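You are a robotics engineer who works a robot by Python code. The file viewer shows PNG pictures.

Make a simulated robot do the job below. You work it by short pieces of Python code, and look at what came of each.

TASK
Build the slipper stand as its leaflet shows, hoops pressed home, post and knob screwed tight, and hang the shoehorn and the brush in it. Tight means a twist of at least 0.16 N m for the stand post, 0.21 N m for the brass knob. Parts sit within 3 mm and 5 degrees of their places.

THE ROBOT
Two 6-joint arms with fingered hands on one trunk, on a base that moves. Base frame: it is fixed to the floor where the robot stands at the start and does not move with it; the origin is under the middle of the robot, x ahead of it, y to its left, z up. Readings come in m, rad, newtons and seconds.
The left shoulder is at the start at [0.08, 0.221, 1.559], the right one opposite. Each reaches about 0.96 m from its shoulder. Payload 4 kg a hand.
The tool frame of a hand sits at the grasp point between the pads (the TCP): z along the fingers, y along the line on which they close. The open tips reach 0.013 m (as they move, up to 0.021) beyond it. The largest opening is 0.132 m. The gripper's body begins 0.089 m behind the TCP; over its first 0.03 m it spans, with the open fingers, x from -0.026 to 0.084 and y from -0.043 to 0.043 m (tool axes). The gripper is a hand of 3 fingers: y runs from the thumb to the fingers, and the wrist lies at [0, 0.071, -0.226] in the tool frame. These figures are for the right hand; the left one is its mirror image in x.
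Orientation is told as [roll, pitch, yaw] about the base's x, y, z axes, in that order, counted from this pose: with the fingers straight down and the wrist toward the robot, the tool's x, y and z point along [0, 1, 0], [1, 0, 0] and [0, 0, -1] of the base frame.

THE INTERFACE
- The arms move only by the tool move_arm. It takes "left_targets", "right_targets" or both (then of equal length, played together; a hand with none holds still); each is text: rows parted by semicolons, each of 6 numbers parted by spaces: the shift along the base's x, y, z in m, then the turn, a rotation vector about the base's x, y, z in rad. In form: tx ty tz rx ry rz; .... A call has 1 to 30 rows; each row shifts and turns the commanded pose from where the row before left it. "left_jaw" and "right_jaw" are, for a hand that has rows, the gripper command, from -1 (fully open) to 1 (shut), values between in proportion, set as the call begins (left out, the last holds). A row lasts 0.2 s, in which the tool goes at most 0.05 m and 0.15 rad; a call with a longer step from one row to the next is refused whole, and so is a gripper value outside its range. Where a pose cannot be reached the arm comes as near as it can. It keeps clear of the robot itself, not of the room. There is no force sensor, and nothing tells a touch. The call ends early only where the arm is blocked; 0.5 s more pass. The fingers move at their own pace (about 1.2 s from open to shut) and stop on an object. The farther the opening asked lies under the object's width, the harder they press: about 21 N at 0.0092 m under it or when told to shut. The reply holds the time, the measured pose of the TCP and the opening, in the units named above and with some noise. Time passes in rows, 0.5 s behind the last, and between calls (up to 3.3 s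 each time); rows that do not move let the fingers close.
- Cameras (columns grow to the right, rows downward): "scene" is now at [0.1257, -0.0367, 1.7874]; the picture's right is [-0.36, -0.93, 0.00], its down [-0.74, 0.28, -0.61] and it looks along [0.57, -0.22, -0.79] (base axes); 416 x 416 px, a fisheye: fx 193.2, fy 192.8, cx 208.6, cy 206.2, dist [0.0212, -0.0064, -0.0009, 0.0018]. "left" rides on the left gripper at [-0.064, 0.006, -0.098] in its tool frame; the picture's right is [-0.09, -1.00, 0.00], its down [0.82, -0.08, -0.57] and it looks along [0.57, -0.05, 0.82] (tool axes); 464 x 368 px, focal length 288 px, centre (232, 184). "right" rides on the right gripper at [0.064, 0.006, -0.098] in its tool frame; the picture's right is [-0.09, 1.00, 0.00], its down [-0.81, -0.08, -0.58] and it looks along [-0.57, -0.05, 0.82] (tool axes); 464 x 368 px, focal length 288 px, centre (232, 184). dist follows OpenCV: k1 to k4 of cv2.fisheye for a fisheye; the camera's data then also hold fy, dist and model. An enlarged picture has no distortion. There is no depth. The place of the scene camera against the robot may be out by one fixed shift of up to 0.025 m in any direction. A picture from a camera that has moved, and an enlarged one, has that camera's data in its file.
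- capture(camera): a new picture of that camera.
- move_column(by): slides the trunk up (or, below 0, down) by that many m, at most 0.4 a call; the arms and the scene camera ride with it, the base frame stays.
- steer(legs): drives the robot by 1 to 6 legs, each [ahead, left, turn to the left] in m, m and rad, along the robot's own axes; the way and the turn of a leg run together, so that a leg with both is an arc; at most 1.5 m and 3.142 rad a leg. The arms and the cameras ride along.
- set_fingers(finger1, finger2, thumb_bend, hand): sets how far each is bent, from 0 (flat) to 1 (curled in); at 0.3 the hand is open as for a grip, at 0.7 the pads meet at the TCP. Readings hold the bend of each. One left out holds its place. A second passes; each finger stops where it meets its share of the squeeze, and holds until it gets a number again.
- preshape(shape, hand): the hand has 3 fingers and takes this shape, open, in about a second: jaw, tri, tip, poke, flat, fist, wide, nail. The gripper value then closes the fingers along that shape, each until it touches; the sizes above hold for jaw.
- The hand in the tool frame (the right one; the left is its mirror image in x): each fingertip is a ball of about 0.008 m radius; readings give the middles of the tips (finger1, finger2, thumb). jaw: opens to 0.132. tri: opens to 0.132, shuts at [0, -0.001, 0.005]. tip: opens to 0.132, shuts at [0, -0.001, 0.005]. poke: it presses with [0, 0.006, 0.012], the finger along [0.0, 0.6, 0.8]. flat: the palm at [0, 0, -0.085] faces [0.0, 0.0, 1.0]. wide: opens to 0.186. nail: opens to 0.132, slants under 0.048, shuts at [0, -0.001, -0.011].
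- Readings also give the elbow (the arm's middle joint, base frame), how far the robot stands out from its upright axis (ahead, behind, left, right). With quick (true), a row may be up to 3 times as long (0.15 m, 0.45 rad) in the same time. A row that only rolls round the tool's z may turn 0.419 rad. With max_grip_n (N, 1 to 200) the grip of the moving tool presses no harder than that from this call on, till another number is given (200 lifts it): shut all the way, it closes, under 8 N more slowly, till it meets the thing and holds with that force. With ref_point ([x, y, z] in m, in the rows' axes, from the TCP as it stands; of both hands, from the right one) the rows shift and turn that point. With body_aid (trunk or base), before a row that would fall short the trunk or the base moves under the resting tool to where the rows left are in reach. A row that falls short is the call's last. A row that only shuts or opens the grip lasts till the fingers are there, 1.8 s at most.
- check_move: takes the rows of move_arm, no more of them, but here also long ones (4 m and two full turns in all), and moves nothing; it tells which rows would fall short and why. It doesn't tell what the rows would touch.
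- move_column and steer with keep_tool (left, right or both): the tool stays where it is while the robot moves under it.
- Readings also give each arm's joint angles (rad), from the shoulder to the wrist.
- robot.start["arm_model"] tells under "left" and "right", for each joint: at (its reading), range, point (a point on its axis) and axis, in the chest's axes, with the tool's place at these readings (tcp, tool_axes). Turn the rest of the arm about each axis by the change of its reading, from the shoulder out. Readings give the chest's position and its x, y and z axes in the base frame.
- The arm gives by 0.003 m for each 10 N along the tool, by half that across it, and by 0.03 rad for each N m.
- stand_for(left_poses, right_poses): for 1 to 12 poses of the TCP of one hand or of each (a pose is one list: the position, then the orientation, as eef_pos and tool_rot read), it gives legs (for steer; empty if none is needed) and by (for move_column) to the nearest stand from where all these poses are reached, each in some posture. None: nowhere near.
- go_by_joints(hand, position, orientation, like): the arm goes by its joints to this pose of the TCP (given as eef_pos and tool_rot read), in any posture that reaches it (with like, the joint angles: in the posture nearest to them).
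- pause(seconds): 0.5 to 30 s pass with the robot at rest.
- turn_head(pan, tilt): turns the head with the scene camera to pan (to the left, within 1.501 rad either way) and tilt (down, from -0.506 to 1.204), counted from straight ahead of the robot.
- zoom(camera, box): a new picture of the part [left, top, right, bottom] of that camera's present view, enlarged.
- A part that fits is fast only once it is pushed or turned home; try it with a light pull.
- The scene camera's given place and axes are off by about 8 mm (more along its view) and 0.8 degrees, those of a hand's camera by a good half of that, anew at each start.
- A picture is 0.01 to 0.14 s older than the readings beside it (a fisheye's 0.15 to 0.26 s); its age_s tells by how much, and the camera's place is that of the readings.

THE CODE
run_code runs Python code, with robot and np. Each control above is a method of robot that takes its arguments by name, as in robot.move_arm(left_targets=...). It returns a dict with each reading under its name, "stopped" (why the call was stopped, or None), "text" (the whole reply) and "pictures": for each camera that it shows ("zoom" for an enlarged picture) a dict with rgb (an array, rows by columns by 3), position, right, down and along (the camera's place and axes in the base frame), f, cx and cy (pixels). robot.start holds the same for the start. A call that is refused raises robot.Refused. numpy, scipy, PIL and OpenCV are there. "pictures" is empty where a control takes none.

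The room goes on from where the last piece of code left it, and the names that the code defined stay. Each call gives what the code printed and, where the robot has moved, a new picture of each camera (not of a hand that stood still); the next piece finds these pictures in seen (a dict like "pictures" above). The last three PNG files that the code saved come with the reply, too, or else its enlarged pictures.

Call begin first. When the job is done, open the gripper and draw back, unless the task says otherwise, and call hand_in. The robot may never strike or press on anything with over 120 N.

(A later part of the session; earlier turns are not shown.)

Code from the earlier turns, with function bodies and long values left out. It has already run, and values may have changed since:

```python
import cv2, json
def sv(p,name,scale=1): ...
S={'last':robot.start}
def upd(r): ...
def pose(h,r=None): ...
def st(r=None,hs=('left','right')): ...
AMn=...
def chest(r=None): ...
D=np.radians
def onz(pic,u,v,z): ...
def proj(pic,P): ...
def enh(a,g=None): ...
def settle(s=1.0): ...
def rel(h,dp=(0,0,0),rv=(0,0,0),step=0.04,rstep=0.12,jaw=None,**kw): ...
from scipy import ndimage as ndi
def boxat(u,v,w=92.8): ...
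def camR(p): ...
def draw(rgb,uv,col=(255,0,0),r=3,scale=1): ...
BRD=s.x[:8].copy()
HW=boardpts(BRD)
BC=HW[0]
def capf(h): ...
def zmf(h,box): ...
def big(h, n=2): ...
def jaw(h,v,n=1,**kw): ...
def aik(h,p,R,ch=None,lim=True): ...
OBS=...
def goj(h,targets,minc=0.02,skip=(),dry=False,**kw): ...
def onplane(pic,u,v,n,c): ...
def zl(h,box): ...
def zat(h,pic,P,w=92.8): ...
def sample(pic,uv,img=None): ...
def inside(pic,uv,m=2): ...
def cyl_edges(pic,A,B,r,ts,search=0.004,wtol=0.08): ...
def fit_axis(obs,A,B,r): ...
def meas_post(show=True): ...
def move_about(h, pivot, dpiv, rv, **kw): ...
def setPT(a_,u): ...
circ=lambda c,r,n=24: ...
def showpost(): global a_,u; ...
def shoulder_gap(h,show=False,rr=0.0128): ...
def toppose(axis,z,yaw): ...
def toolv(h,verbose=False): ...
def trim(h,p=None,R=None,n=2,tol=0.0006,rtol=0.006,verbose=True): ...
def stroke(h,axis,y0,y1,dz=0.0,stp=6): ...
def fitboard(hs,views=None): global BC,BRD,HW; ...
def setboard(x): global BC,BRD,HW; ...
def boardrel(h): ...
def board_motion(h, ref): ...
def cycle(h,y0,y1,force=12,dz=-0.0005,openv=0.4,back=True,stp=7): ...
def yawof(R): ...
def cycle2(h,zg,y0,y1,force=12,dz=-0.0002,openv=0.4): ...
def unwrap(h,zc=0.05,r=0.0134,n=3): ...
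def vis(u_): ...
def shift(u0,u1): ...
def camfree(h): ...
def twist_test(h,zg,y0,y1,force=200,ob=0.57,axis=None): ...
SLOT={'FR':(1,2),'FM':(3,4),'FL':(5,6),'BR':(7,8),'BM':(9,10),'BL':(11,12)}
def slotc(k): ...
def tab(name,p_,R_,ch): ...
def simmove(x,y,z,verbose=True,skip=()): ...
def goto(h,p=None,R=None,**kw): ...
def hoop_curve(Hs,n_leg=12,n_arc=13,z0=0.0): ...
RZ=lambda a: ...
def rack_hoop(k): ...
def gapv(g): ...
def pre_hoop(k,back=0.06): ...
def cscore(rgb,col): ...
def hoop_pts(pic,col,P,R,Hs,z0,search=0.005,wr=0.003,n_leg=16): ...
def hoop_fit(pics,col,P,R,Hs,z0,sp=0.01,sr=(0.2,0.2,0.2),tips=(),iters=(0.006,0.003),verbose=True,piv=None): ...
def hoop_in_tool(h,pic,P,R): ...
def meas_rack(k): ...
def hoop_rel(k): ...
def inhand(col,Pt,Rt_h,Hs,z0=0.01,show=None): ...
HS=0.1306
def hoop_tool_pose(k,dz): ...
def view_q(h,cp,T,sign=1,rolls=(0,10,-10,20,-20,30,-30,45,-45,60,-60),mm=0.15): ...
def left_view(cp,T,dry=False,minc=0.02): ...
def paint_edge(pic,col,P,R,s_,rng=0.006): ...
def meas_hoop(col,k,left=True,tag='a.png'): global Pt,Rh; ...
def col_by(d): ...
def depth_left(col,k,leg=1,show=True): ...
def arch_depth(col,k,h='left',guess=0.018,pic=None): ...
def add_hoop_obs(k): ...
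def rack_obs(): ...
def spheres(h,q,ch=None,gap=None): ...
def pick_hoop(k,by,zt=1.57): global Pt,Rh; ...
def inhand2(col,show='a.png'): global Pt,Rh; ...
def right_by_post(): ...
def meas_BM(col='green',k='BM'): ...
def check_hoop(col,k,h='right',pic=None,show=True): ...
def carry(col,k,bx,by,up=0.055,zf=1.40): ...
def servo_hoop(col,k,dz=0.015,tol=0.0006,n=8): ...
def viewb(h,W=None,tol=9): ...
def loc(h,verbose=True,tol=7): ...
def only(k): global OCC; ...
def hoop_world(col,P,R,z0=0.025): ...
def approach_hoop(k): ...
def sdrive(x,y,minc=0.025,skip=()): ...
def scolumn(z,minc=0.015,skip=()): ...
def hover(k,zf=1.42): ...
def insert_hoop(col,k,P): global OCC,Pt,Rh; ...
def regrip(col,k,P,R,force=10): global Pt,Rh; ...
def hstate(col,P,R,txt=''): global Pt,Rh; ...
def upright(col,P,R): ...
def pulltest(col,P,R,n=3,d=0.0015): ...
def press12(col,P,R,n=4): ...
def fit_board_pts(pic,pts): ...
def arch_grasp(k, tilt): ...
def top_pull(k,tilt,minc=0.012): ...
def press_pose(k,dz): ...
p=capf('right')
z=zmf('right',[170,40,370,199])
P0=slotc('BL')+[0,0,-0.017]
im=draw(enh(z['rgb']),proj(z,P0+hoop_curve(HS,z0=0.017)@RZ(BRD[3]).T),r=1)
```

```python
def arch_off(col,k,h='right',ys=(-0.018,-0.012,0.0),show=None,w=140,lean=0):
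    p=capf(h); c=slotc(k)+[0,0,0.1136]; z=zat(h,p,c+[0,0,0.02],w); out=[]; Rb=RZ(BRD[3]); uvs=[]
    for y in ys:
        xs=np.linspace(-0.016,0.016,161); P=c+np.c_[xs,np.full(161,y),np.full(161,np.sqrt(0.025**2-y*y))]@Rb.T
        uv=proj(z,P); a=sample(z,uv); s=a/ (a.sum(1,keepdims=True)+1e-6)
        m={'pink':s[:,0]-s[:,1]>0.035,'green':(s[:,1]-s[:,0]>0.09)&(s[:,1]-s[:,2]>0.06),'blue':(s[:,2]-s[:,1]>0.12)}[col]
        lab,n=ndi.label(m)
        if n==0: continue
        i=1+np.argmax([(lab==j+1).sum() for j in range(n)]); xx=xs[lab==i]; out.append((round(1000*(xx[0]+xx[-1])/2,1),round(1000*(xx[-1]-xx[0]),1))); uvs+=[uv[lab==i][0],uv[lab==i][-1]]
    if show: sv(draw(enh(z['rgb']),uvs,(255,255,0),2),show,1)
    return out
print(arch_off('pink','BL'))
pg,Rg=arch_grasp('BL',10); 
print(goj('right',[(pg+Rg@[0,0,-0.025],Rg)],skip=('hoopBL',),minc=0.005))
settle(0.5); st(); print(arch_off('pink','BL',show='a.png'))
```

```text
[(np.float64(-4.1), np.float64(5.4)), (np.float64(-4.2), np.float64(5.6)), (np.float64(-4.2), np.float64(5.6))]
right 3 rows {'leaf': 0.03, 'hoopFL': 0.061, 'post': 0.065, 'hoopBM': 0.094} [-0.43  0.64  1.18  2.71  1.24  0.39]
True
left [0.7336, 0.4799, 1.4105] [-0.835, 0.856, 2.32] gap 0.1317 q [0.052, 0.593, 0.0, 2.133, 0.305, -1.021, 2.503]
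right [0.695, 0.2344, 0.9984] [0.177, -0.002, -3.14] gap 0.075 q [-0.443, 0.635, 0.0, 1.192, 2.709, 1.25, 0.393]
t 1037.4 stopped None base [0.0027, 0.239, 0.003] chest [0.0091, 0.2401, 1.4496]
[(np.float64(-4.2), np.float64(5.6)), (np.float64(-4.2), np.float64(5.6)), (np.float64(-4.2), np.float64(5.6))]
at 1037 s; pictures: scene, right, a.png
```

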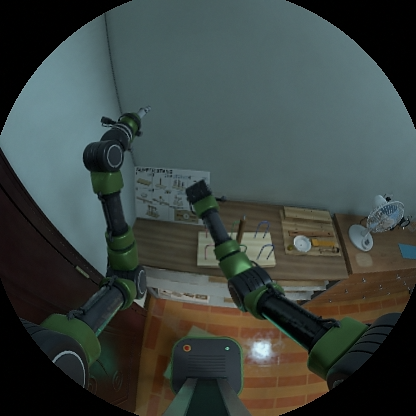

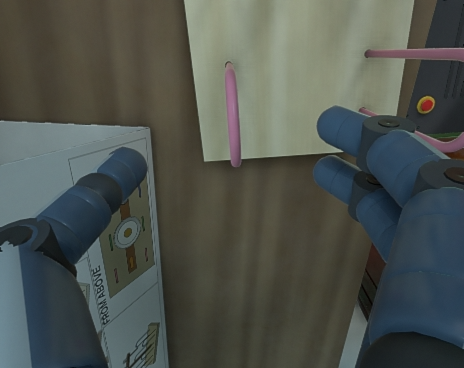

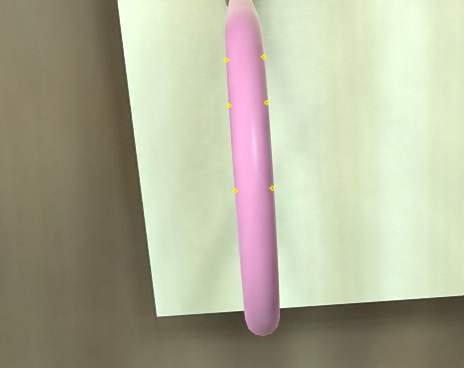

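```python
b=big('right',2)
im=enh(b['rgb'])
for j in range(1,13): im=draw(im,proj(b,circ(HW[j],0.0038,12)),(255,0,0),0.7)
Rb=RZ(BRD[3])
ed=[BC+Rb@np.array([0.0875,y,0]) for y in np.linspace(0.05,0.18,14)]+[BC+Rb@np.array([-0.0875,y,0]) for y in np.linspace(0.05,0.18,14)]+[BC+Rb@np.array([x,0.18,0]) for x in np.linspace(-0.0875,0.0875,14)]
im=draw(im,proj(b,np.array(ed)),(0,0,255),1)
sv(im[0:380,330:860],'a.png',2)
```

```text
at 1037 s; pictures: a.png
```

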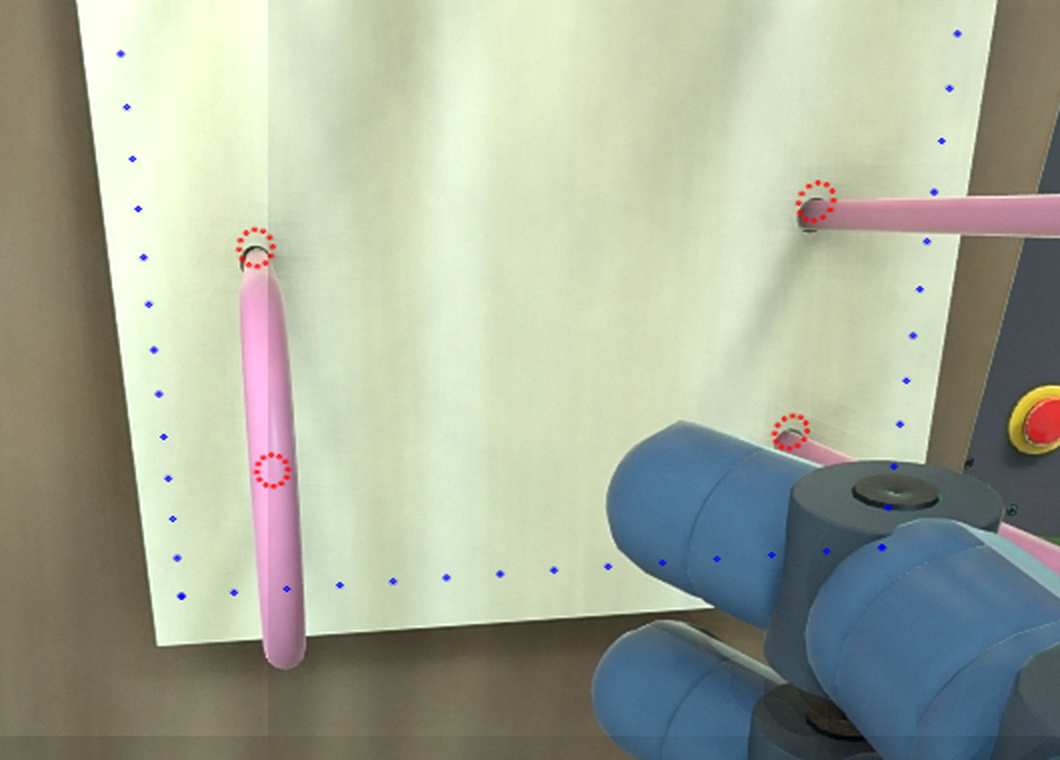

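```python
pg,Rg=arch_grasp('BL',10); pg=pg+[0.0005,0.002,0.003]
jaw('right',gapv(0.04),max_grip_n=2)
goto('right',pg,Rg,step=0.012); settle(0.7); print(pose('right')[0],pg); print(arch_off('pink','BL'))
r=jaw('right',1.0,max_grip_n=2); settle(0.5); r=S['last']; print(r['right_finger_gap'],r['right_fingertips']); print(arch_off('pink','BL',show='a.png'))
```

```text
[0.6962 0.2315 0.9769] [0.6961 0.2316 0.9754]
[(np.float64(-3.8), np.float64(5.6)), (np.float64(-3.8), np.float64(5.6)), (np.float64(-3.8), np.float64(5.6))]
0.0 [[0.0122, 0.0069, 0.0054], [-0.0119, 0.0075, 0.0062], [0.0006, -0.0073, 0.0043]]
[(np.float64(-1.6), np.float64(5.6)), (np.float64(-1.3), np.float64(5.0)), (np.float64(0.4), np.float64(2.0))]
at 1043 s; pictures: scene, right, a.png
```

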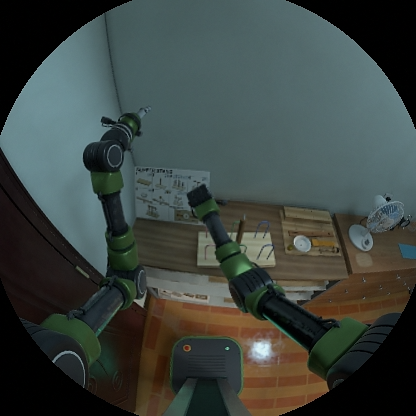

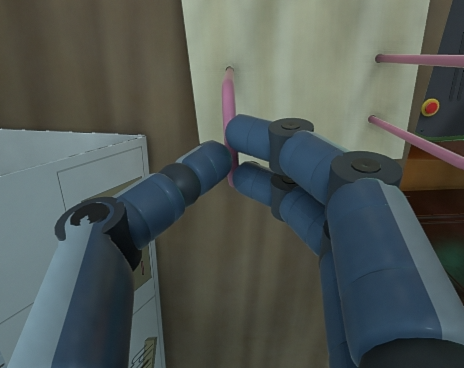

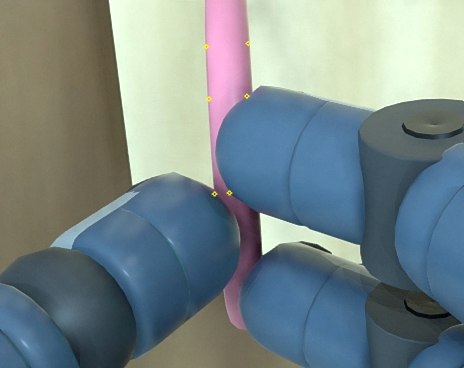

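```python
def rd(h,n=4):
    P=[];T=[]
    for i in range(n):
        r=settle(0.5); P.append(r[h+'_eef_pos']); T.append(r[h+'_fingertips'])
    return np.mean(P,0),np.mean(T,0)
print([k for k in S['last'].keys()])
jaw('right',1.0,max_grip_n=200)
p0,T0=rd('right',2); c0=chest()[0][2]; print(np.round(p0,4),np.round(T0,4).tolist())
for i in range(4):
    col_by(-0.002); p1,T1=rd('right',2); print('col %.1f'%((chest()[0][2]-c0)*1000),'tcp',np.round((p1-p0)*1000,1),'tips',np.round(T1*1000,1).tolist(),arch_off('pink','BL',ys=(-0.022,-0.018),show='a.png'))
```

```text
['stopped', 'text', 'time', 'left_eef_pos', 'left_tool_rot', 'left_finger_gap', 'left_shape', 'left_bend', 'left_fingertips', 'left_joint angles', 'left_elbow', 'right_eef_pos', 'right_tool_rot', 'right_finger_gap', 'right_shape', 'right_bend', 'right_fingertips', 'right_joint angles', 'right_elbow', 'trunk travel left (down, up)', 'robot x, y, heading', 'stands out', 'chest position', 'chest axes', 'head pan, tilt', 'pictures']
[0.697  0.2314 0.9792] [[0.0123, 0.0062, 0.0054], [-0.012, 0.0069, 0.0041], [0.0001, -0.006, 0.0034]]
col 1.8 tcp [ 0.4  0.2 -0.2] tips [[12.3, 6.2, 5.4], [-11.9, 5.9, 4.8], [0.1, -6.0, 3.4]] [(np.float64(-0.5), np.float64(5.4)), (np.float64(-0.4), np.float64(5.6))]
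col -2.7 tcp [ 0.2  0.3 -0.4] tips [[12.3, 6.2, 5.4], [-12.1, 5.4, 5.4], [0.1, -6.0, 3.4]] [(np.float64(-0.5), np.float64(5.4)), (np.float64(-0.4), np.float64(5.6))]
col -2.6 tcp [-0.2 -0.6 -1. ] tips [[12.3, 6.2, 5.4], [-11.8, 5.5, 4.8], [0.2, -6.0, 2.1]] [(np.float64(-0.4), np.float64(5.6)), (np.float64(-0.4), np.float64(5.6))]
col -6.0 tcp [-0.2 -0.5 -1.4] tips [[12.3, 6.2, 5.4], [-11.7, 6.2, 3.6], [0.2, -6.0, 2.1]] [(np.float64(-0.4), np.float64(5.6)), (np.float64(-0.3), np.float64(5.8))]
at 1053 s; pictures: scene, left, a.png
```

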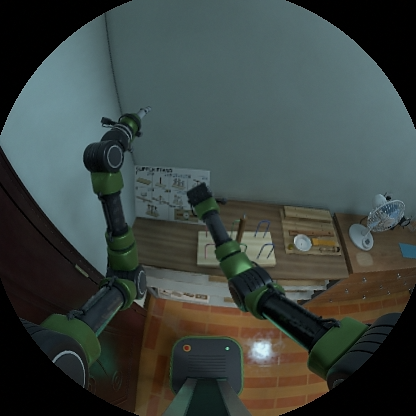

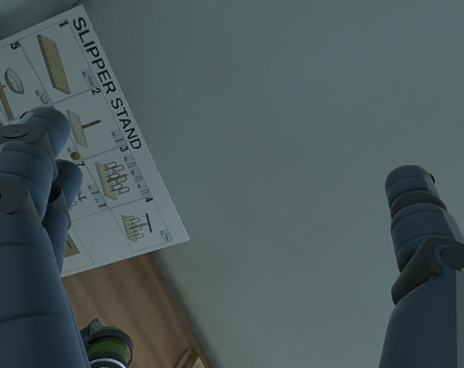

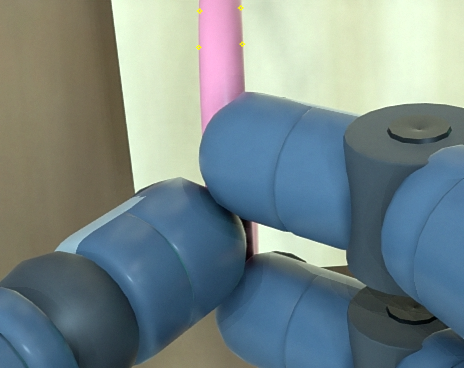

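```python
col_by(0.012); print(pose('right')[0])
jaw('right',gapv(0.04),max_grip_n=1); settle(0.5); print('free',arch_off('pink','BL'),S['last']['right_bend'],S['last']['right_fingertips'])
pg,Rg=arch_grasp('BL',10); pg=pg+[-0.008,0.002,-0.0015]
goto('right',pg,Rg,step=0.012); settle(0.7); print(pose('right')[0],pg); print(arch_off('pink','BL',show='a.png'))
```

```text
[0.6962 0.2296 0.9815]
free [(np.float64(-1.0), np.float64(5.6)), (np.float64(-1.0), np.float64(5.6)), (np.float64(-1.4), np.float64(6.8))] [0.58, 0.58, 0.58] [[0.0121, 0.0286, 0.0044], [-0.0115, 0.0275, 0.0054], [-0.0003, -0.0289, 0.0041]]
[0.6887 0.2296 0.972 ] [0.6876 0.2316 0.9709]
[(np.float64(-0.6), np.float64(5.6)), (np.float64(-0.4), np.float64(5.6)), (np.float64(-0.1), np.float64(5.8))]
at 1058 s; pictures: scene, right, left, a.png
```

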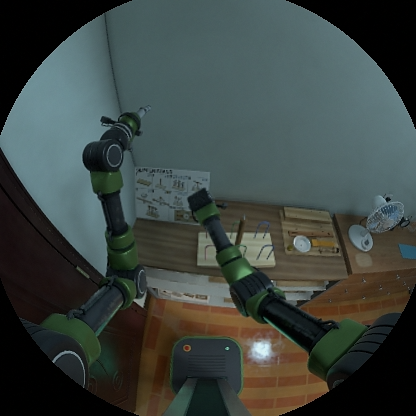

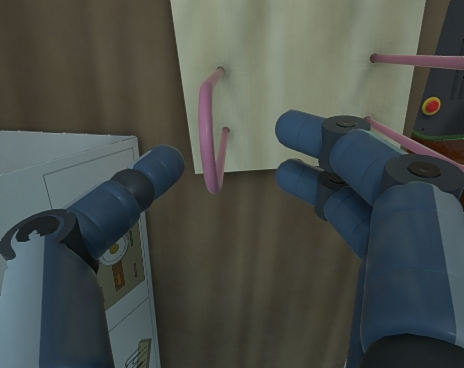

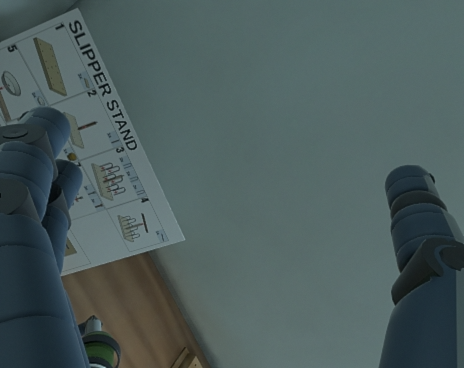

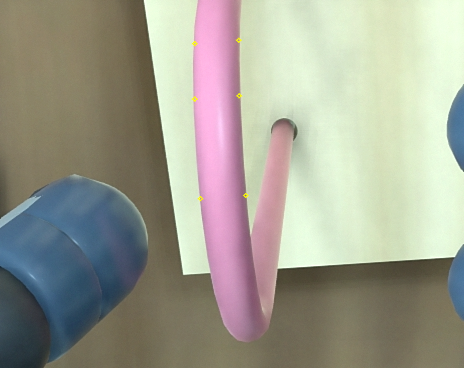

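```python
def sf(h,**k): return upd(robot.set_fingers(hand=h,**k))
r=sf('right',thumb_bend=0.675); settle(1.5); r=S['last']; print(r['right_bend'],r['right_fingertips'],arch_off('pink','BL',show='a.png'))
r=sf('right',thumb_bend=0.58); settle(0.5); r=S['last']; print(r['right_bend'],r['right_fingertips'],arch_off('pink','BL',show='b.png'))
```

```text
[0.58, 0.58, 0.62] [[0.0121, 0.0286, 0.0044], [-0.0115, 0.0275, 0.0054], [-0.0006, -0.026, 0.0049]] [(np.float64(-0.6), np.float64(5.6)), (np.float64(-0.4), np.float64(5.6)), (np.float64(0.0), np.float64(5.6))]
[0.58, 0.58, 0.6] [[0.0121, 0.0286, 0.0044], [-0.0115, 0.0275, 0.0054], [-0.0001, -0.0269, 0.005]] [(np.float64(-0.6), np.float64(5.6)), (np.float64(-0.4), np.float64(5.6)), (np.float64(0.0), np.float64(5.6))]
at 1062 s; pictures: scene, a.png, b.png
```

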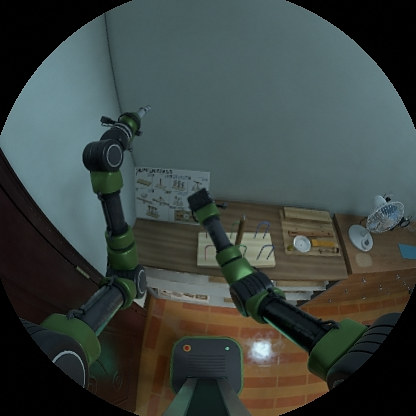

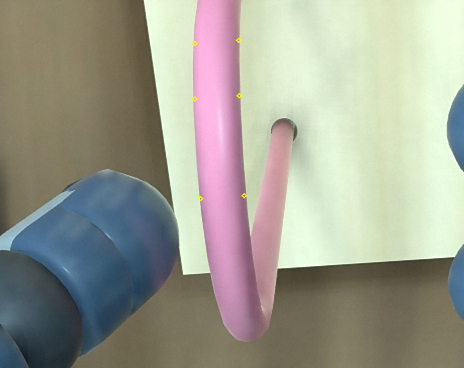

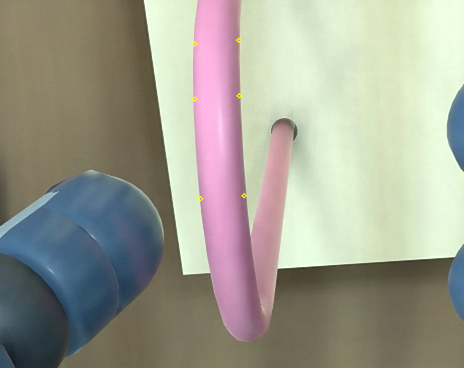

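```python
jaw('right',gapv(0.04),max_grip_n=3); print(S['last']['right_bend'],pose('right')[0])
r=sf('right',thumb_bend=0.675); settle(1.5); r=S['last']; print(r['right_bend'],r['right_fingertips'],arch_off('pink','BL',show='a.png'))
r=sf('right',thumb_bend=0.58); settle(0.5); r=S['last']; print(r['right_bend'],r['right_fingertips'],arch_off('pink','BL',show='b.png'))
```

```text
[0.58, 0.58, 0.58] [0.6887 0.2296 0.9719]
[0.58, 0.58, 0.66] [[0.0121, 0.0286, 0.0044], [-0.0115, 0.0275, 0.0054], [-0.0002, -0.0148, 0.0043]] [(np.float64(-9.0), np.float64(5.6)), (np.float64(-9.4), np.float64(5.6)), (np.float64(-9.6), np.float64(5.6))]
[0.58, 0.58, 0.63] [[0.0121, 0.0286, 0.0044], [-0.0115, 0.0275, 0.0054], [-0.0002, -0.0199, 0.0039]] [(np.float64(-9.0), np.float64(5.6)), (np.float64(-9.2), np.float64(5.6)), (np.float64(-9.4), np.float64(5.6))]
at 1067 s; pictures: scene, right, a.png, b.png
```

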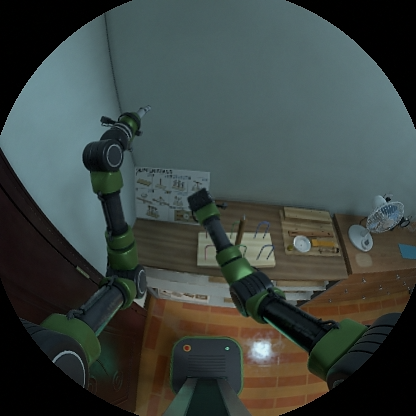

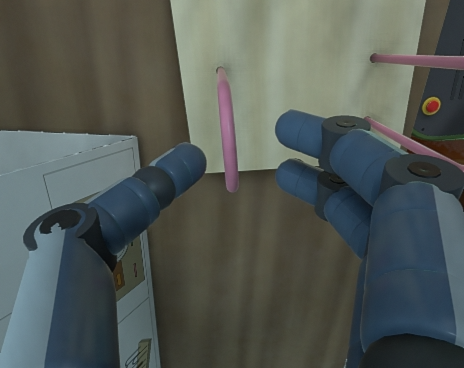

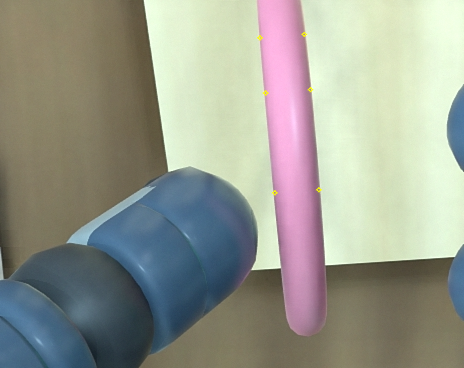

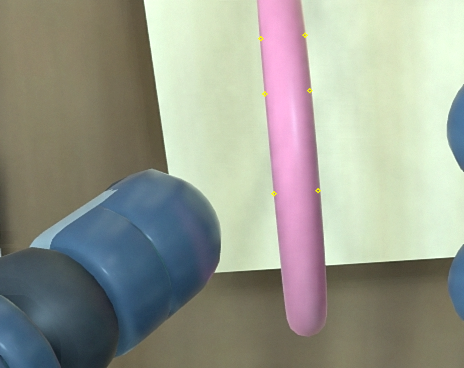

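```python
def holepics(h,ks,w=30):
    p=capf(h); out=[]
    for k in ks:
        for j in SLOT[k]:
            u,v=proj(p,HW[j]+[0,0.002,0])
            if not(5<u<459 and 5<v<363): continue
            z=zmf(h,boxat(u,v,77.4)); u,v=proj(z,HW[j]+[0,0.002,0]); u=int(np.clip(u,70,394)); v=int(np.clip(v,70,298))
            out.append((k,j,z,enh(z['rgb'])[v-70:v+70,u-70:u+70]))
    return out
hp=holepics('right',['FL','BL'])
sv(np.hstack([x[3] for x in hp]),'a.png',2.5); print([(x[0],x[1]) for x in hp],capf('right')['position'])
```

```text
[('FL', 5), ('FL', 6), ('BL', 11), ('BL', 12)] [0.6803 0.1876 1.0853]
at 1067 s; pictures: a.png
```

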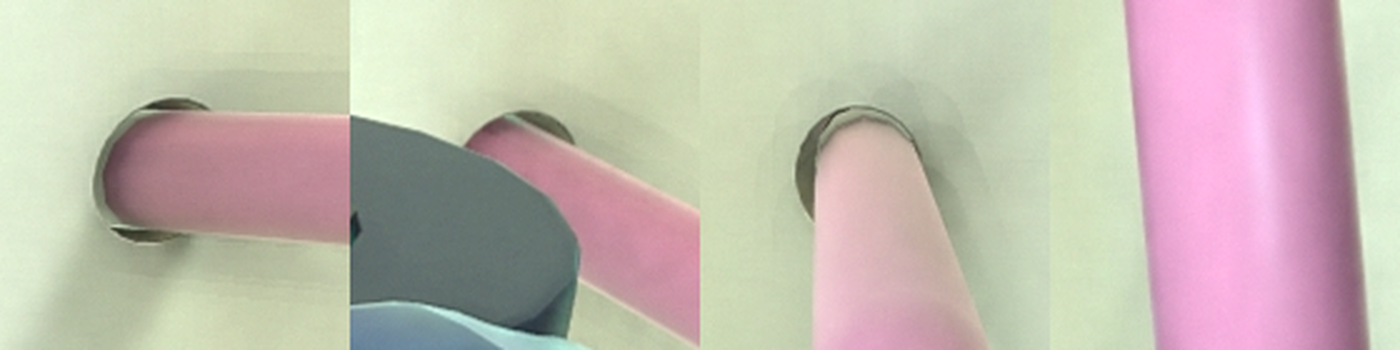

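```python
jaw('right',gapv(0.04),max_grip_n=6)
pg,Rg=arch_grasp('BL',10); pg=pg+[0.0008,0.002,0.0]
goto('right',pg,Rg,step=0.012); settle(0.7); print(pose('right')[0],pg); print(arch_off('pink','BL'))
r=jaw('right',1.0,max_grip_n=6); settle(0.5); r=S['last']; print(r['right_eef_pos'],r['right_finger_gap'],r['right_fingertips']); print(arch_off('pink','BL',show='a.png'))
hp=holepics('right',['BL']); sv(np.hstack([x[3] for x in hp]),'b.png',2.5)
```

```text
[0.6962 0.2335 0.9718] [0.6964 0.2316 0.9724]
[(np.float64(-9.4), np.float64(5.6)), (np.float64(-9.8), np.float64(5.6)), (np.float64(-10.0), np.float64(5.6))]
[0.6963, 0.2334, 0.9717] 0.0013 [[0.0113, 0.008, 0.0064], [-0.0113, 0.009, 0.0049], [-0.0003, -0.0093, 0.0038]]
[(np.float64(-0.6), np.float64(5.6)), (np.float64(-0.6), np.float64(5.6)), (np.float64(-0.2), np.float64(4.4))]
at 1072 s; pictures: scene, right, a.png, b.png
```

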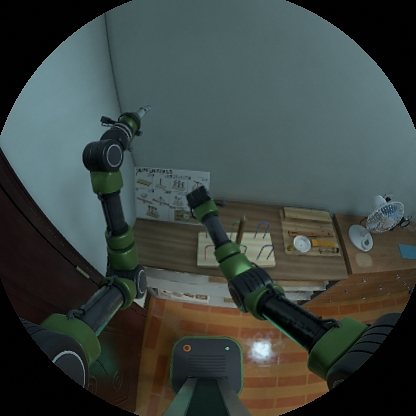

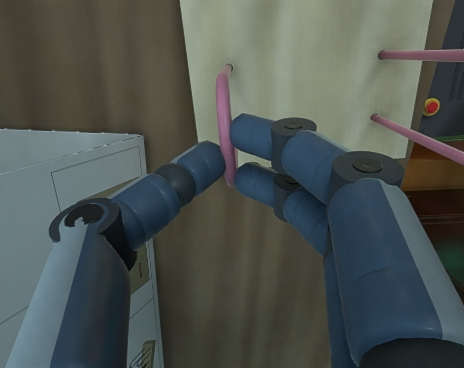

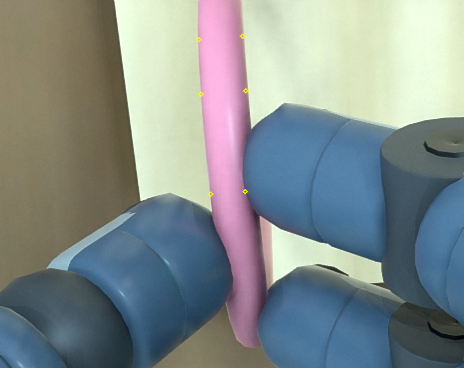

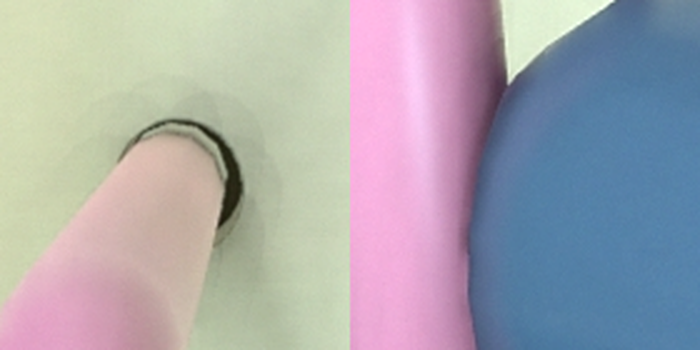

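```python
jaw('right',1.0,max_grip_n=12); p0,T0=rd('right',1); ims=[holepics('right',['BL'])[0][3]]
for i in range(5):
    col_by(-0.0015); p1,T1=rd('right',1); ims.append(holepics('right',['BL'])[0][3])
    print('col',-1.5*(i+1),'tcp',np.round((p1-p0)*1000,1),'gap',S['last']['right_finger_gap'],np.round(T1*1000,1).tolist(),arch_off('pink','BL',ys=(-0.022,-0.018),show='a.png'))
    if p1[2]-p0[2]<-0.003: break
sv(np.hstack(ims),'b.png',1.8)
```

```text
col -1.5 tcp [0.3 0.1 0. ] gap 0.0016 [[11.3, 8.0, 6.4], [-12.1, 8.1, 4.9], [-0.3, -9.3, 3.8]] [(np.float64(-0.3), np.float64(5.4)), (np.float64(-0.4), np.float64(5.6))]
col -3.0 tcp [ 0.4  0.1 -0.3] gap 0.0014 [[11.3, 8.0, 6.4], [-12.1, 8.1, 4.9], [0.3, -9.1, 4.2]] [(np.float64(-0.5), np.float64(5.4)), (np.float64(-0.4), np.float64(5.6))]
col -4.5 tcp [ 0.5 -0.2  0.2] gap 0.0019 [[11.3, 8.0, 6.4], [-12.2, 7.6, 3.9], [0.3, -9.1, 4.2]] [(np.float64(0.3), np.float64(5.4)), (np.float64(0.3), np.float64(5.4))]
col -6.0 tcp [ 0.5 -0.2 -0.1] gap 0.002 [[11.8, 8.1, 5.4], [-12.2, 7.6, 3.9], [0.3, -9.1, 4.2]] [(np.float64(0.3), np.float64(5.4)), (np.float64(0.2), np.float64(5.6))]
col -7.5 tcp [ 0.6  0.2 -1.4] gap 0.0023 [[11.8, 8.1, 5.4], [-12.2, 7.6, 3.9], [0.3, -9.1, 4.2]] [(np.float64(-1.4), np.float64(5.6)), (np.float64(-1.4), np.float64(5.6))]
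at 1081 s; pictures: scene, left, a.png, b.png
```

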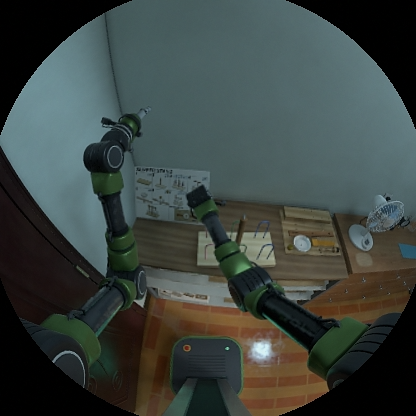

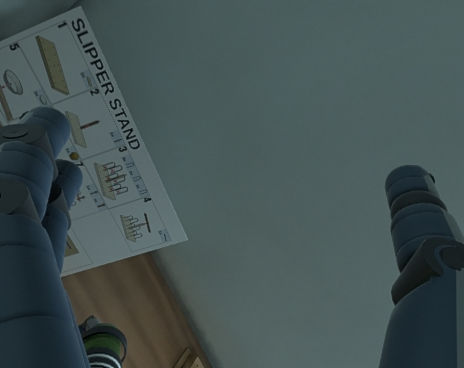

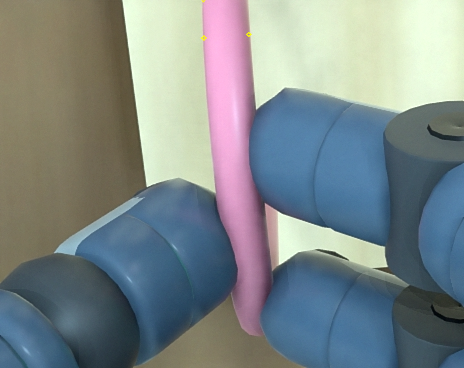

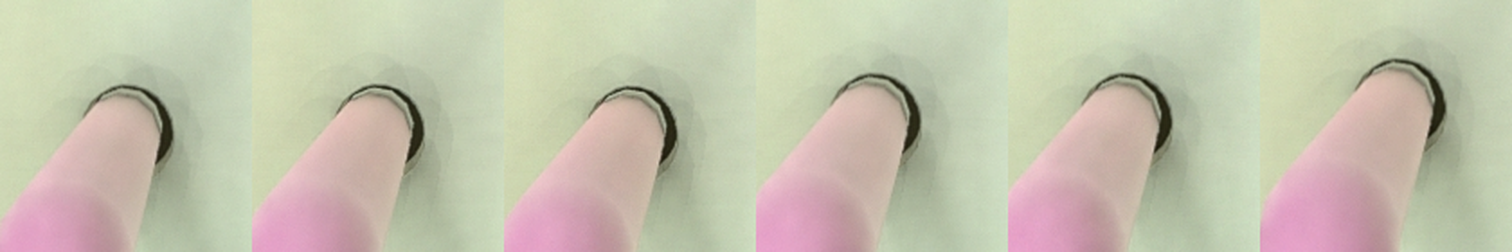

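```python
def trk_init(h,Ps,w=77.4):
    p=capf(h); T=[]
    for P in Ps:
        u,v=proj(p,P); box=boxat(u,v,w); z=zmf(h,box); u,v=proj(z,P); u=int(np.clip(u,60,404)); v=int(np.clip(v,60,308))
        T.append(dict(box=box,u=u,v=v,t=z['rgb'][v-55:v+55,u-55:u+55].astype(np.float32).mean(2),P=onz(z,u,v,P[2])))
    return T
def trk(h,T):
    out=[]
    for t in T:
        z=zmf(h,t['box']); g=z['rgb'].astype(np.float32).mean(2); m=cv2.matchTemplate(g,t['t'],cv2.TM_CCOEFF_NORMED); j,i=np.unravel_index(m.argmax(),m.shape)
        j=int(np.clip(j,1,m.shape[0]-2)); i=int(np.clip(i,1,m.shape[1]-2))
        di=0.5*(m[j,i-1]-m[j,i+1])/(m[j,i-1]-2*m[j,i]+m[j,i+1]); dj=0.5*(m[j-1,i]-m[j+1,i])/(m[j-1,i]-2*m[j,i]+m[j+1,i])
        d=np.array([(i+di+55-z['cx'])/z['f'],(j+dj+55-z['cy'])/z['f'],1.]); dw=camR(z)@d; out.append((dw/np.linalg.norm(dw),m.max()))
    return out
def ang2(o,a=0,b=1): return np.arccos(o[a][0]@o[b][0])
Rb=RZ(BRD[3]); TT=trk_init('right',[HW[5]+[0,0.002,0],BC+Rb@[0.095,0.192,0]])
sv(np.hstack([t['t'] for t in TT]).astype(np.uint8),'b.png',2)
cp=capf('right')['position']
f=lambda c:np.arccos(((TT[0]['P']-c)@(TT[1]['P']-c))/np.linalg.norm(TT[0]['P']-c)/np.linalg.norm(TT[1]['P']-c))
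dadz=(f(cp+[0,0,0.001])-f(cp)); a0=ang2(trk('right',TT)); print(dadz,[round((ang2(trk('right',TT))-a0)/dadz,2) for i in range(3)])
colz=-7.5
for d in (2,2,1,0.7,0.7):
    col_by(d/1000); colz+=d; o=trk('right',TT); print('col %.1f'%colz,'cam dz %.2f'%((ang2(o)-a0)/dadz),[round(float(x[1]),2) for x in o],S['last']['right_eef_pos'],S['last']['right_finger_gap'])
```

```text
-0.0022614551917211623 [np.float64(-0.0), np.float64(-0.0), np.float64(0.0)]
col -5.5 cam dz 0.19 [1.0, 0.99] [0.6966, 0.2335, 0.9709] 0.0023
col -3.5 cam dz 0.72 [0.99, 1.0] [0.6967, 0.2335, 0.9711] 0.0022
col -2.5 cam dz 0.89 [0.99, 0.99] [0.6968, 0.2332, 0.9702] 0.0022
col -1.8 cam dz 1.00 [0.99, 0.99] [0.6969, 0.2332, 0.9703] 0.0022
col -1.1 cam dz 1.36 [1.0, 0.99] [0.6967, 0.2332, 0.9705] 0.0018
at 1087 s; pictures: scene, left, b.png
```

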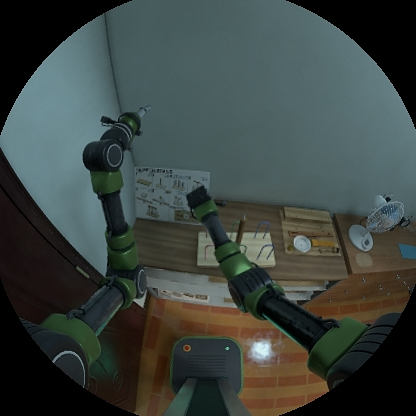

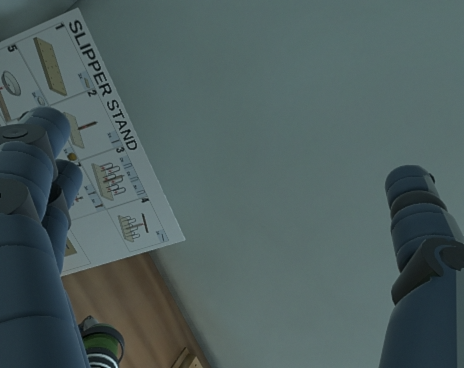

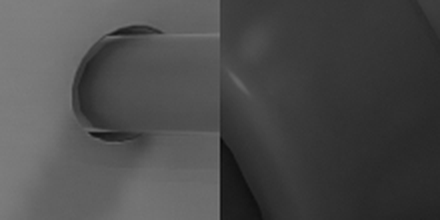

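```python
p=capf('right'); sv(p,'a.png',2)
TT=trk_init('right',[HW[5]+[0,0.002,0],onz(p,140,135,0.806)])
sv(np.hstack([t['t'] for t in TT]).astype(np.uint8),'b.png',2)
cp=p['position']; dadz=(f(cp+[0,0,0.001])-f(cp)); a0=ang2(trk('right',TT)); print(dadz)
ims=[holepics('right',['BL'])[0][3]]
for d in (0.5,0.5):
    col_by(d/1000); colz+=d; o=trk('right',TT); ims.append(holepics('right',['BL'])[0][3]); print('col %.1f'%colz,'cam dz %.2f'%((ang2(o)-a0)/dadz),[round(float(x[1]),2) for x in o],S['last']['right_eef_pos'],S['last']['right_finger_gap'])
sv(np.hstack(ims),'c.png',2)
```

```text
-0.002597915736894496
col -0.6 cam dz -0.01 [1.0, 0.99] [0.6968, 0.2332, 0.9705] 0.0018
col -0.1 cam dz 0.28 [1.0, 1.0] [0.6968, 0.2331, 0.9708] 0.0018
at 1089 s; pictures: scene, a.png, b.png, c.png
```

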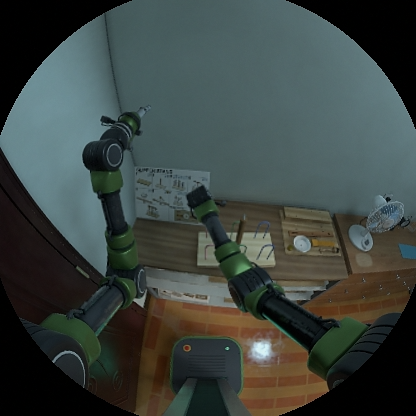

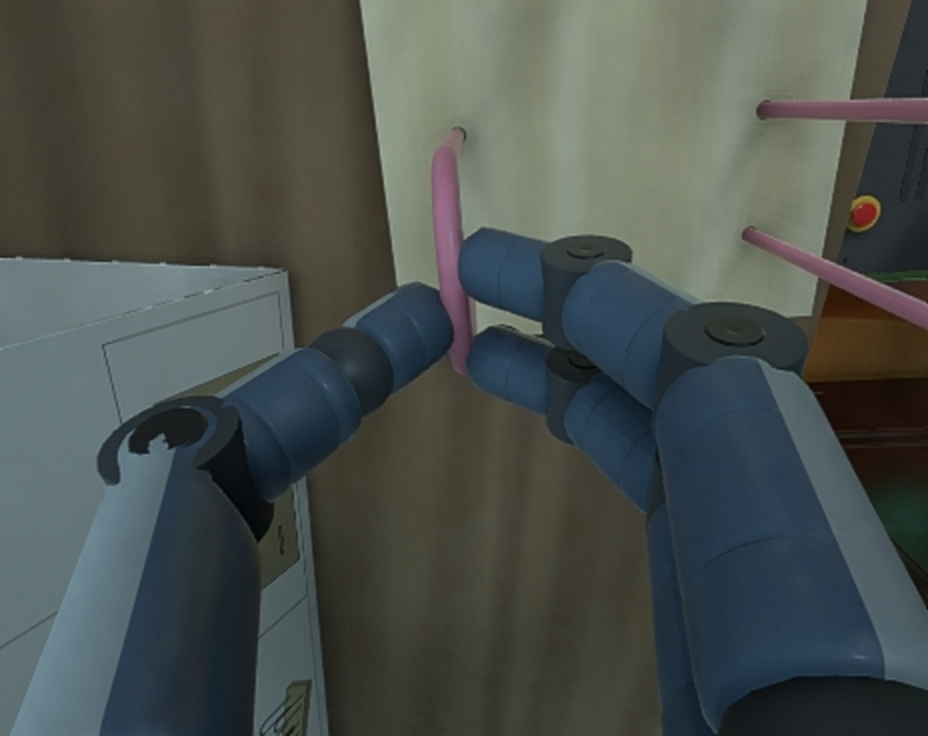

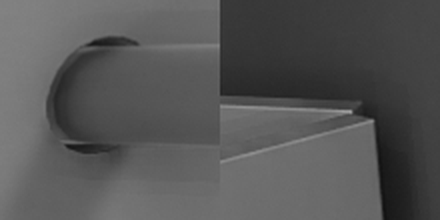

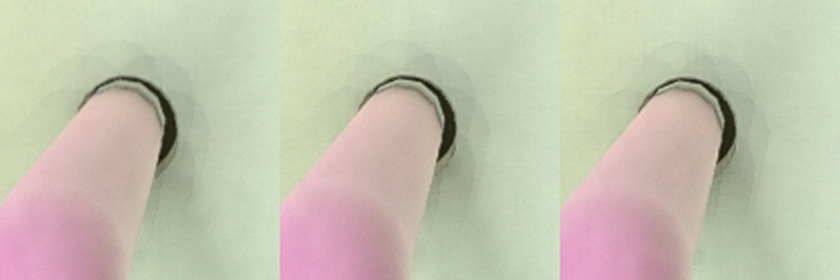

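```python
col_by(0.0004); colz+=0.4; o=trk('right',TT); print('col %.1f'%colz,'cam dz %.2f'%((ang2(o)-a0)/dadz),S['last']['right_eef_pos'])
sf('right',finger1=0.62,finger2=0.62,thumb_bend=0.62); settle(0.7)
o=trk('right',TT); print('released cam dz %.2f'%((ang2(o)-a0)/dadz),[round(float(x[1]),2) for x in o],S['last']['right_eef_pos'],S['last']['right_finger_gap'],arch_off('pink','BL',show='a.png'))
sv(np.hstack([x[3] for x in holepics('right',['BL'])]),'c.png',2)
```

```text
col 0.3 cam dz 0.29 [0.6968, 0.2331, 0.9708]
released cam dz 0.10 [0.99, 0.99] [0.697, 0.233, 0.9706] 0.0294 [(np.float64(0.4), np.float64(5.6)), (np.float64(0.4), np.float64(5.6)), (np.float64(-0.6), np.float64(7.2))]
at 1092 s; pictures: scene, right, a.png, c.png
```

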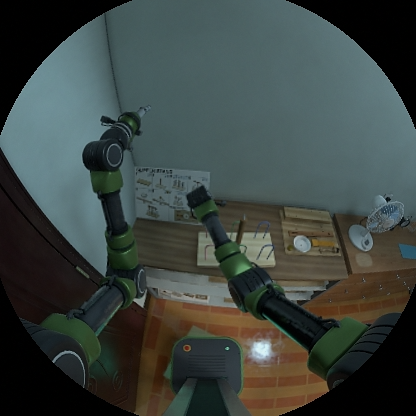

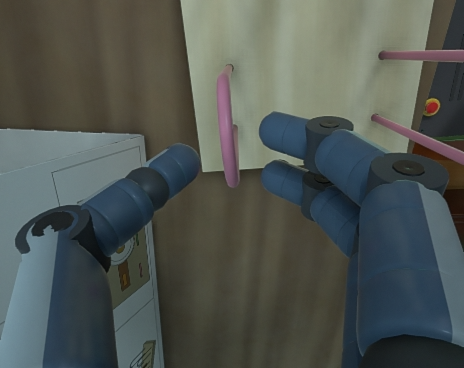

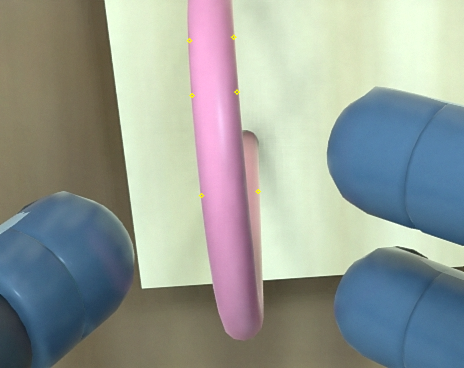

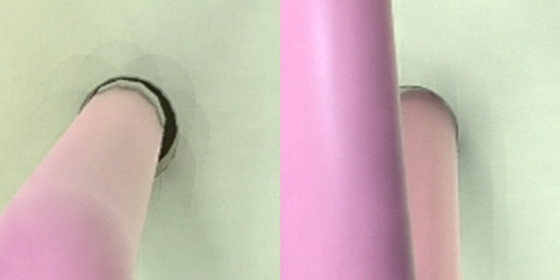

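```python
pl=capf('left'); PL=onplane(pl,187,238,np.array([np.cos(D(-6.2)),np.sin(D(-6.2)),0]),0.88); print(PL,pl['position'])
TL=trk_init('left',[PL]); dl0=trk('left',TL)[0][0]
def coltrue():
    d=trk('left',TL)[0][0]; r=np.linalg.norm((PL-pl['position'])[:2]); g=lambda d:d[2]/np.hypot(d[0],d[1])
    return -(g(d)-g(dl0))*r*1000
jaw('right',gapv(0.0294),max_grip_n=6) if False else None
sf('right',finger1=0.72,finger2=0.72,thumb_bend=0.72); settle(0.5)
o=trk('right',TT); print('gripped cam dz %.2f'%((ang2(o)-a0)/dadz),S['last']['right_eef_pos'],S['last']['right_finger_gap'],coltrue())
ims=[holepics('right',['BL'])[0][3]]
for d in (1,0.8):
    col_by(d/1000); o=trk('right',TT); ims.append(holepics('right',['BL'])[0][3]); print('col true %.2f'%coltrue(),'cam dz %.2f'%((ang2(o)-a0)/dadz),S['last']['right_eef_pos'],S['last']['right_finger_gap'])
sv(np.hstack(ims),'c.png',2)
```

```text
[0.9143 0.2679 1.111 ] [0.6517 0.5269 1.4835]
gripped cam dz 0.32 [0.6958, 0.2332, 0.9712] 0.0064 -0.06912650850237435
col true 2.57 cam dz 1.07 [0.6969, 0.2342, 0.9727] 0.0064
col true 1.56 cam dz 1.18 [0.6968, 0.2343, 0.9728] 0.0064
at 1096 s; pictures: scene, right, c.png
```

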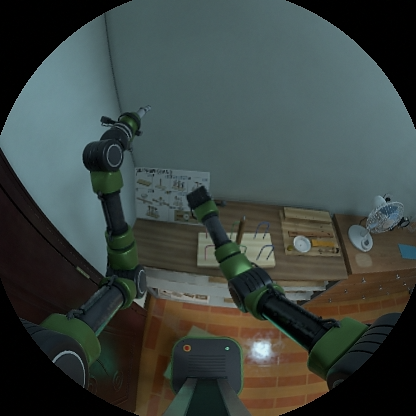

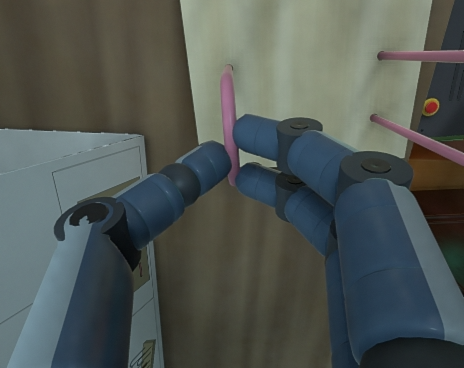

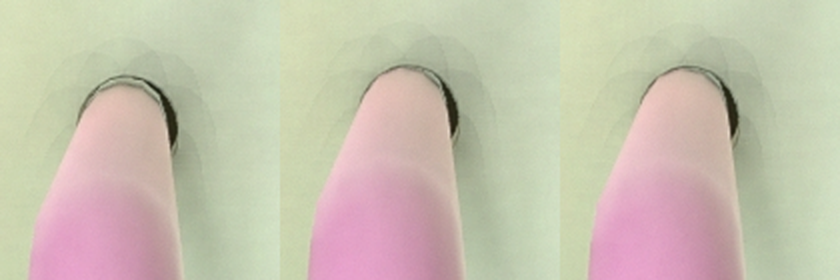

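```python
col_by(-0.002); jaw('right',gapv(0.03),max_grip_n=6); settle(0.5); print(arch_off('pink','BL'),pose('right')[0])
pg,Rg=arch_grasp('BL',10); pg=pg+[0.0008,0.002,0.003]
goto('right',pg,Rg,step=0.012); settle(0.7); pf=pose('right')[0]; print(pf,pg)
jaw('right',1.0,max_grip_n=200); settle(0.7); print(S['last']['right_eef_pos'],S['last']['right_finger_gap'],S['last']['right_fingertips'],arch_off('pink','BL',ys=(-0.022,-0.018)))
ims=[holepics('right',['BL'])[0][3]]; c0=coltrue()
for i in range(5):
    col_by(-0.002); ims.append(holepics('right',['BL'])[0][3]); r=S['last']
    print('col true %.1f'%(coltrue()-c0),'tcp',np.round((np.array(r['right_eef_pos'])-pf)*1000,1),r['right_finger_gap'],r['right_fingertips'],arch_off('pink','BL',ys=(-0.022,-0.018),show='a.png'))
    if r['right_eef_pos'][2]-pf[2]<-0.003: break
sv(np.hstack(ims),'b.png',1.8)
```

```text
[(np.float64(-8.0), np.float64(5.6)), (np.float64(-8.4), np.float64(5.6)), (np.float64(-7.0), np.float64(8.4))] [0.6966 0.2328 0.9717]
[0.6972 0.233  0.9733] [0.6964 0.2316 0.9754]
[0.6961, 0.2334, 0.978] 0.0011 [[0.0123, 0.0051, 0.0048], [-0.0119, 0.005, 0.0046], [0.0, -0.0032, 0.0012]] [(np.float64(-1.3), np.float64(5.4)), (np.float64(-1.2), np.float64(5.6))]
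col true -1.9 tcp [-1.   0.4  4.6] 0.001 [[0.0123, 0.0051, 0.0048], [-0.0119, 0.005, 0.0046], [0.0, -0.0032, 0.0012]] [(np.float64(-1.2), np.float64(5.6)), (np.float64(-1.2), np.float64(5.6))]
col true -4.2 tcp [-0.9  0.4  4.5] 0.0014 [[0.0123, 0.0051, 0.0048], [-0.0119, 0.005, 0.0046], [0.0, -0.0032, 0.0012]] [(np.float64(-0.5), np.float64(5.8)), (np.float64(-0.5), np.float64(5.8))]
col true -6.2 tcp [-1.   0.4  4.4] 0.0016 [[0.0123, 0.0051, 0.0048], [-0.0119, 0.005, 0.0046], [0.0, -0.0032, 0.0012]] [(np.float64(-0.7), np.float64(5.4)), (np.float64(-0.6), np.float64(5.6))]
col true -7.4 tcp [-0.7  0.4  4.3] 0.0023 [[0.0123, 0.0051, 0.0048], [-0.0121, 0.0047, 0.0026], [-0.0006, -0.0026, -0.0001]] [(np.float64(-0.7), np.float64(5.4)), (np.float64(-0.6), np.float64(5.6))]
col true -8.4 tcp [-0.3  1.2  2.8] 0.0026 [[0.0123, 0.0051, 0.0048], [-0.0121, 0.0047, 0.0026], [-0.0006, -0.0026, -0.0001]] [(np.float64(-0.7), np.float64(5.4)), (np.float64(-0.7), np.float64(5.4))]
at 1109 s; pictures: scene, right, left, a.png, b.png
```

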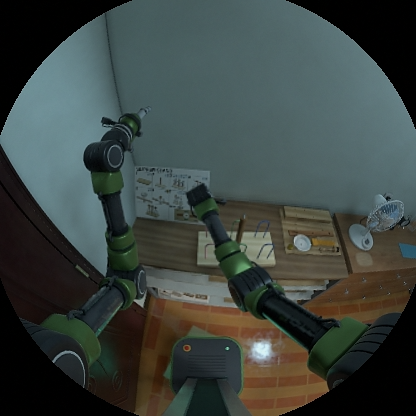

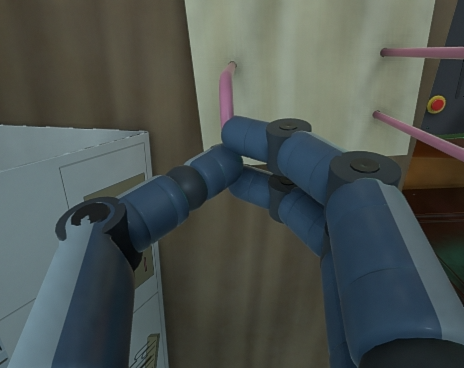

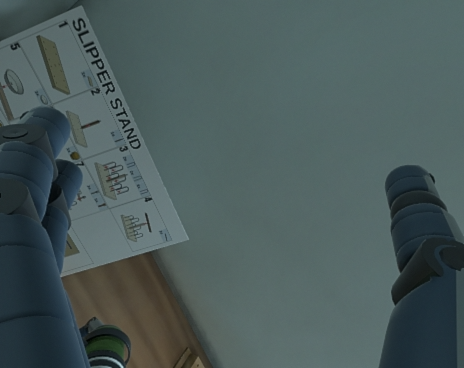

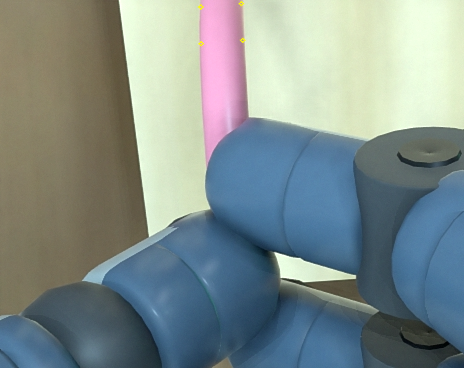

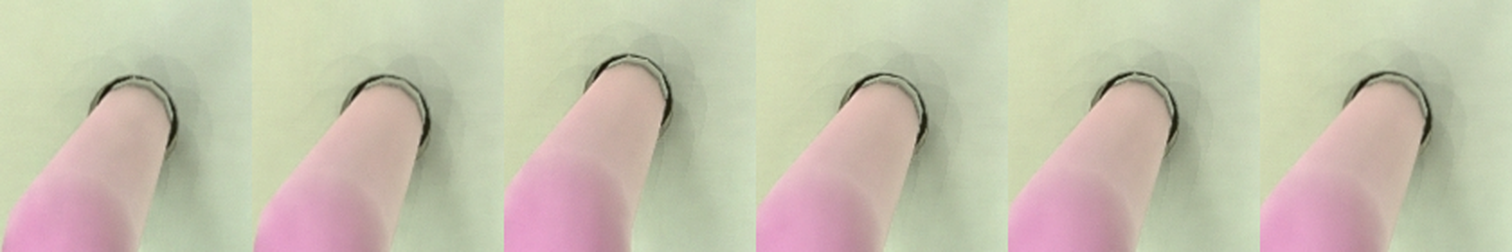

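```python
col_by(0.030); print(pose('right')[0]); jaw('right',gapv(0.09),max_grip_n=200)
rel('right',[-0.008,0,0.0]); settle(0.7)
print(arch_off('pink','BL'))
hp=holepics('right',['FL','BL','BM','FM'])
sv(np.hstack([x[3] for x in hp]),'a.png',2.2); print([(x[0],x[1]) for x in hp],capf('right')['position'])
```

```text
[0.6952 0.2332 0.9948]
[(np.float64(-1.4), np.float64(5.6)), (np.float64(-1.4), np.float64(5.6)), (np.float64(-1.4), np.float64(5.6))]
[('FL', 5), ('FL', 6), ('BL', 11), ('BL', 12)] [0.6793 0.1909 1.1077]
at 1113 s; pictures: scene, right, left, a.png
```

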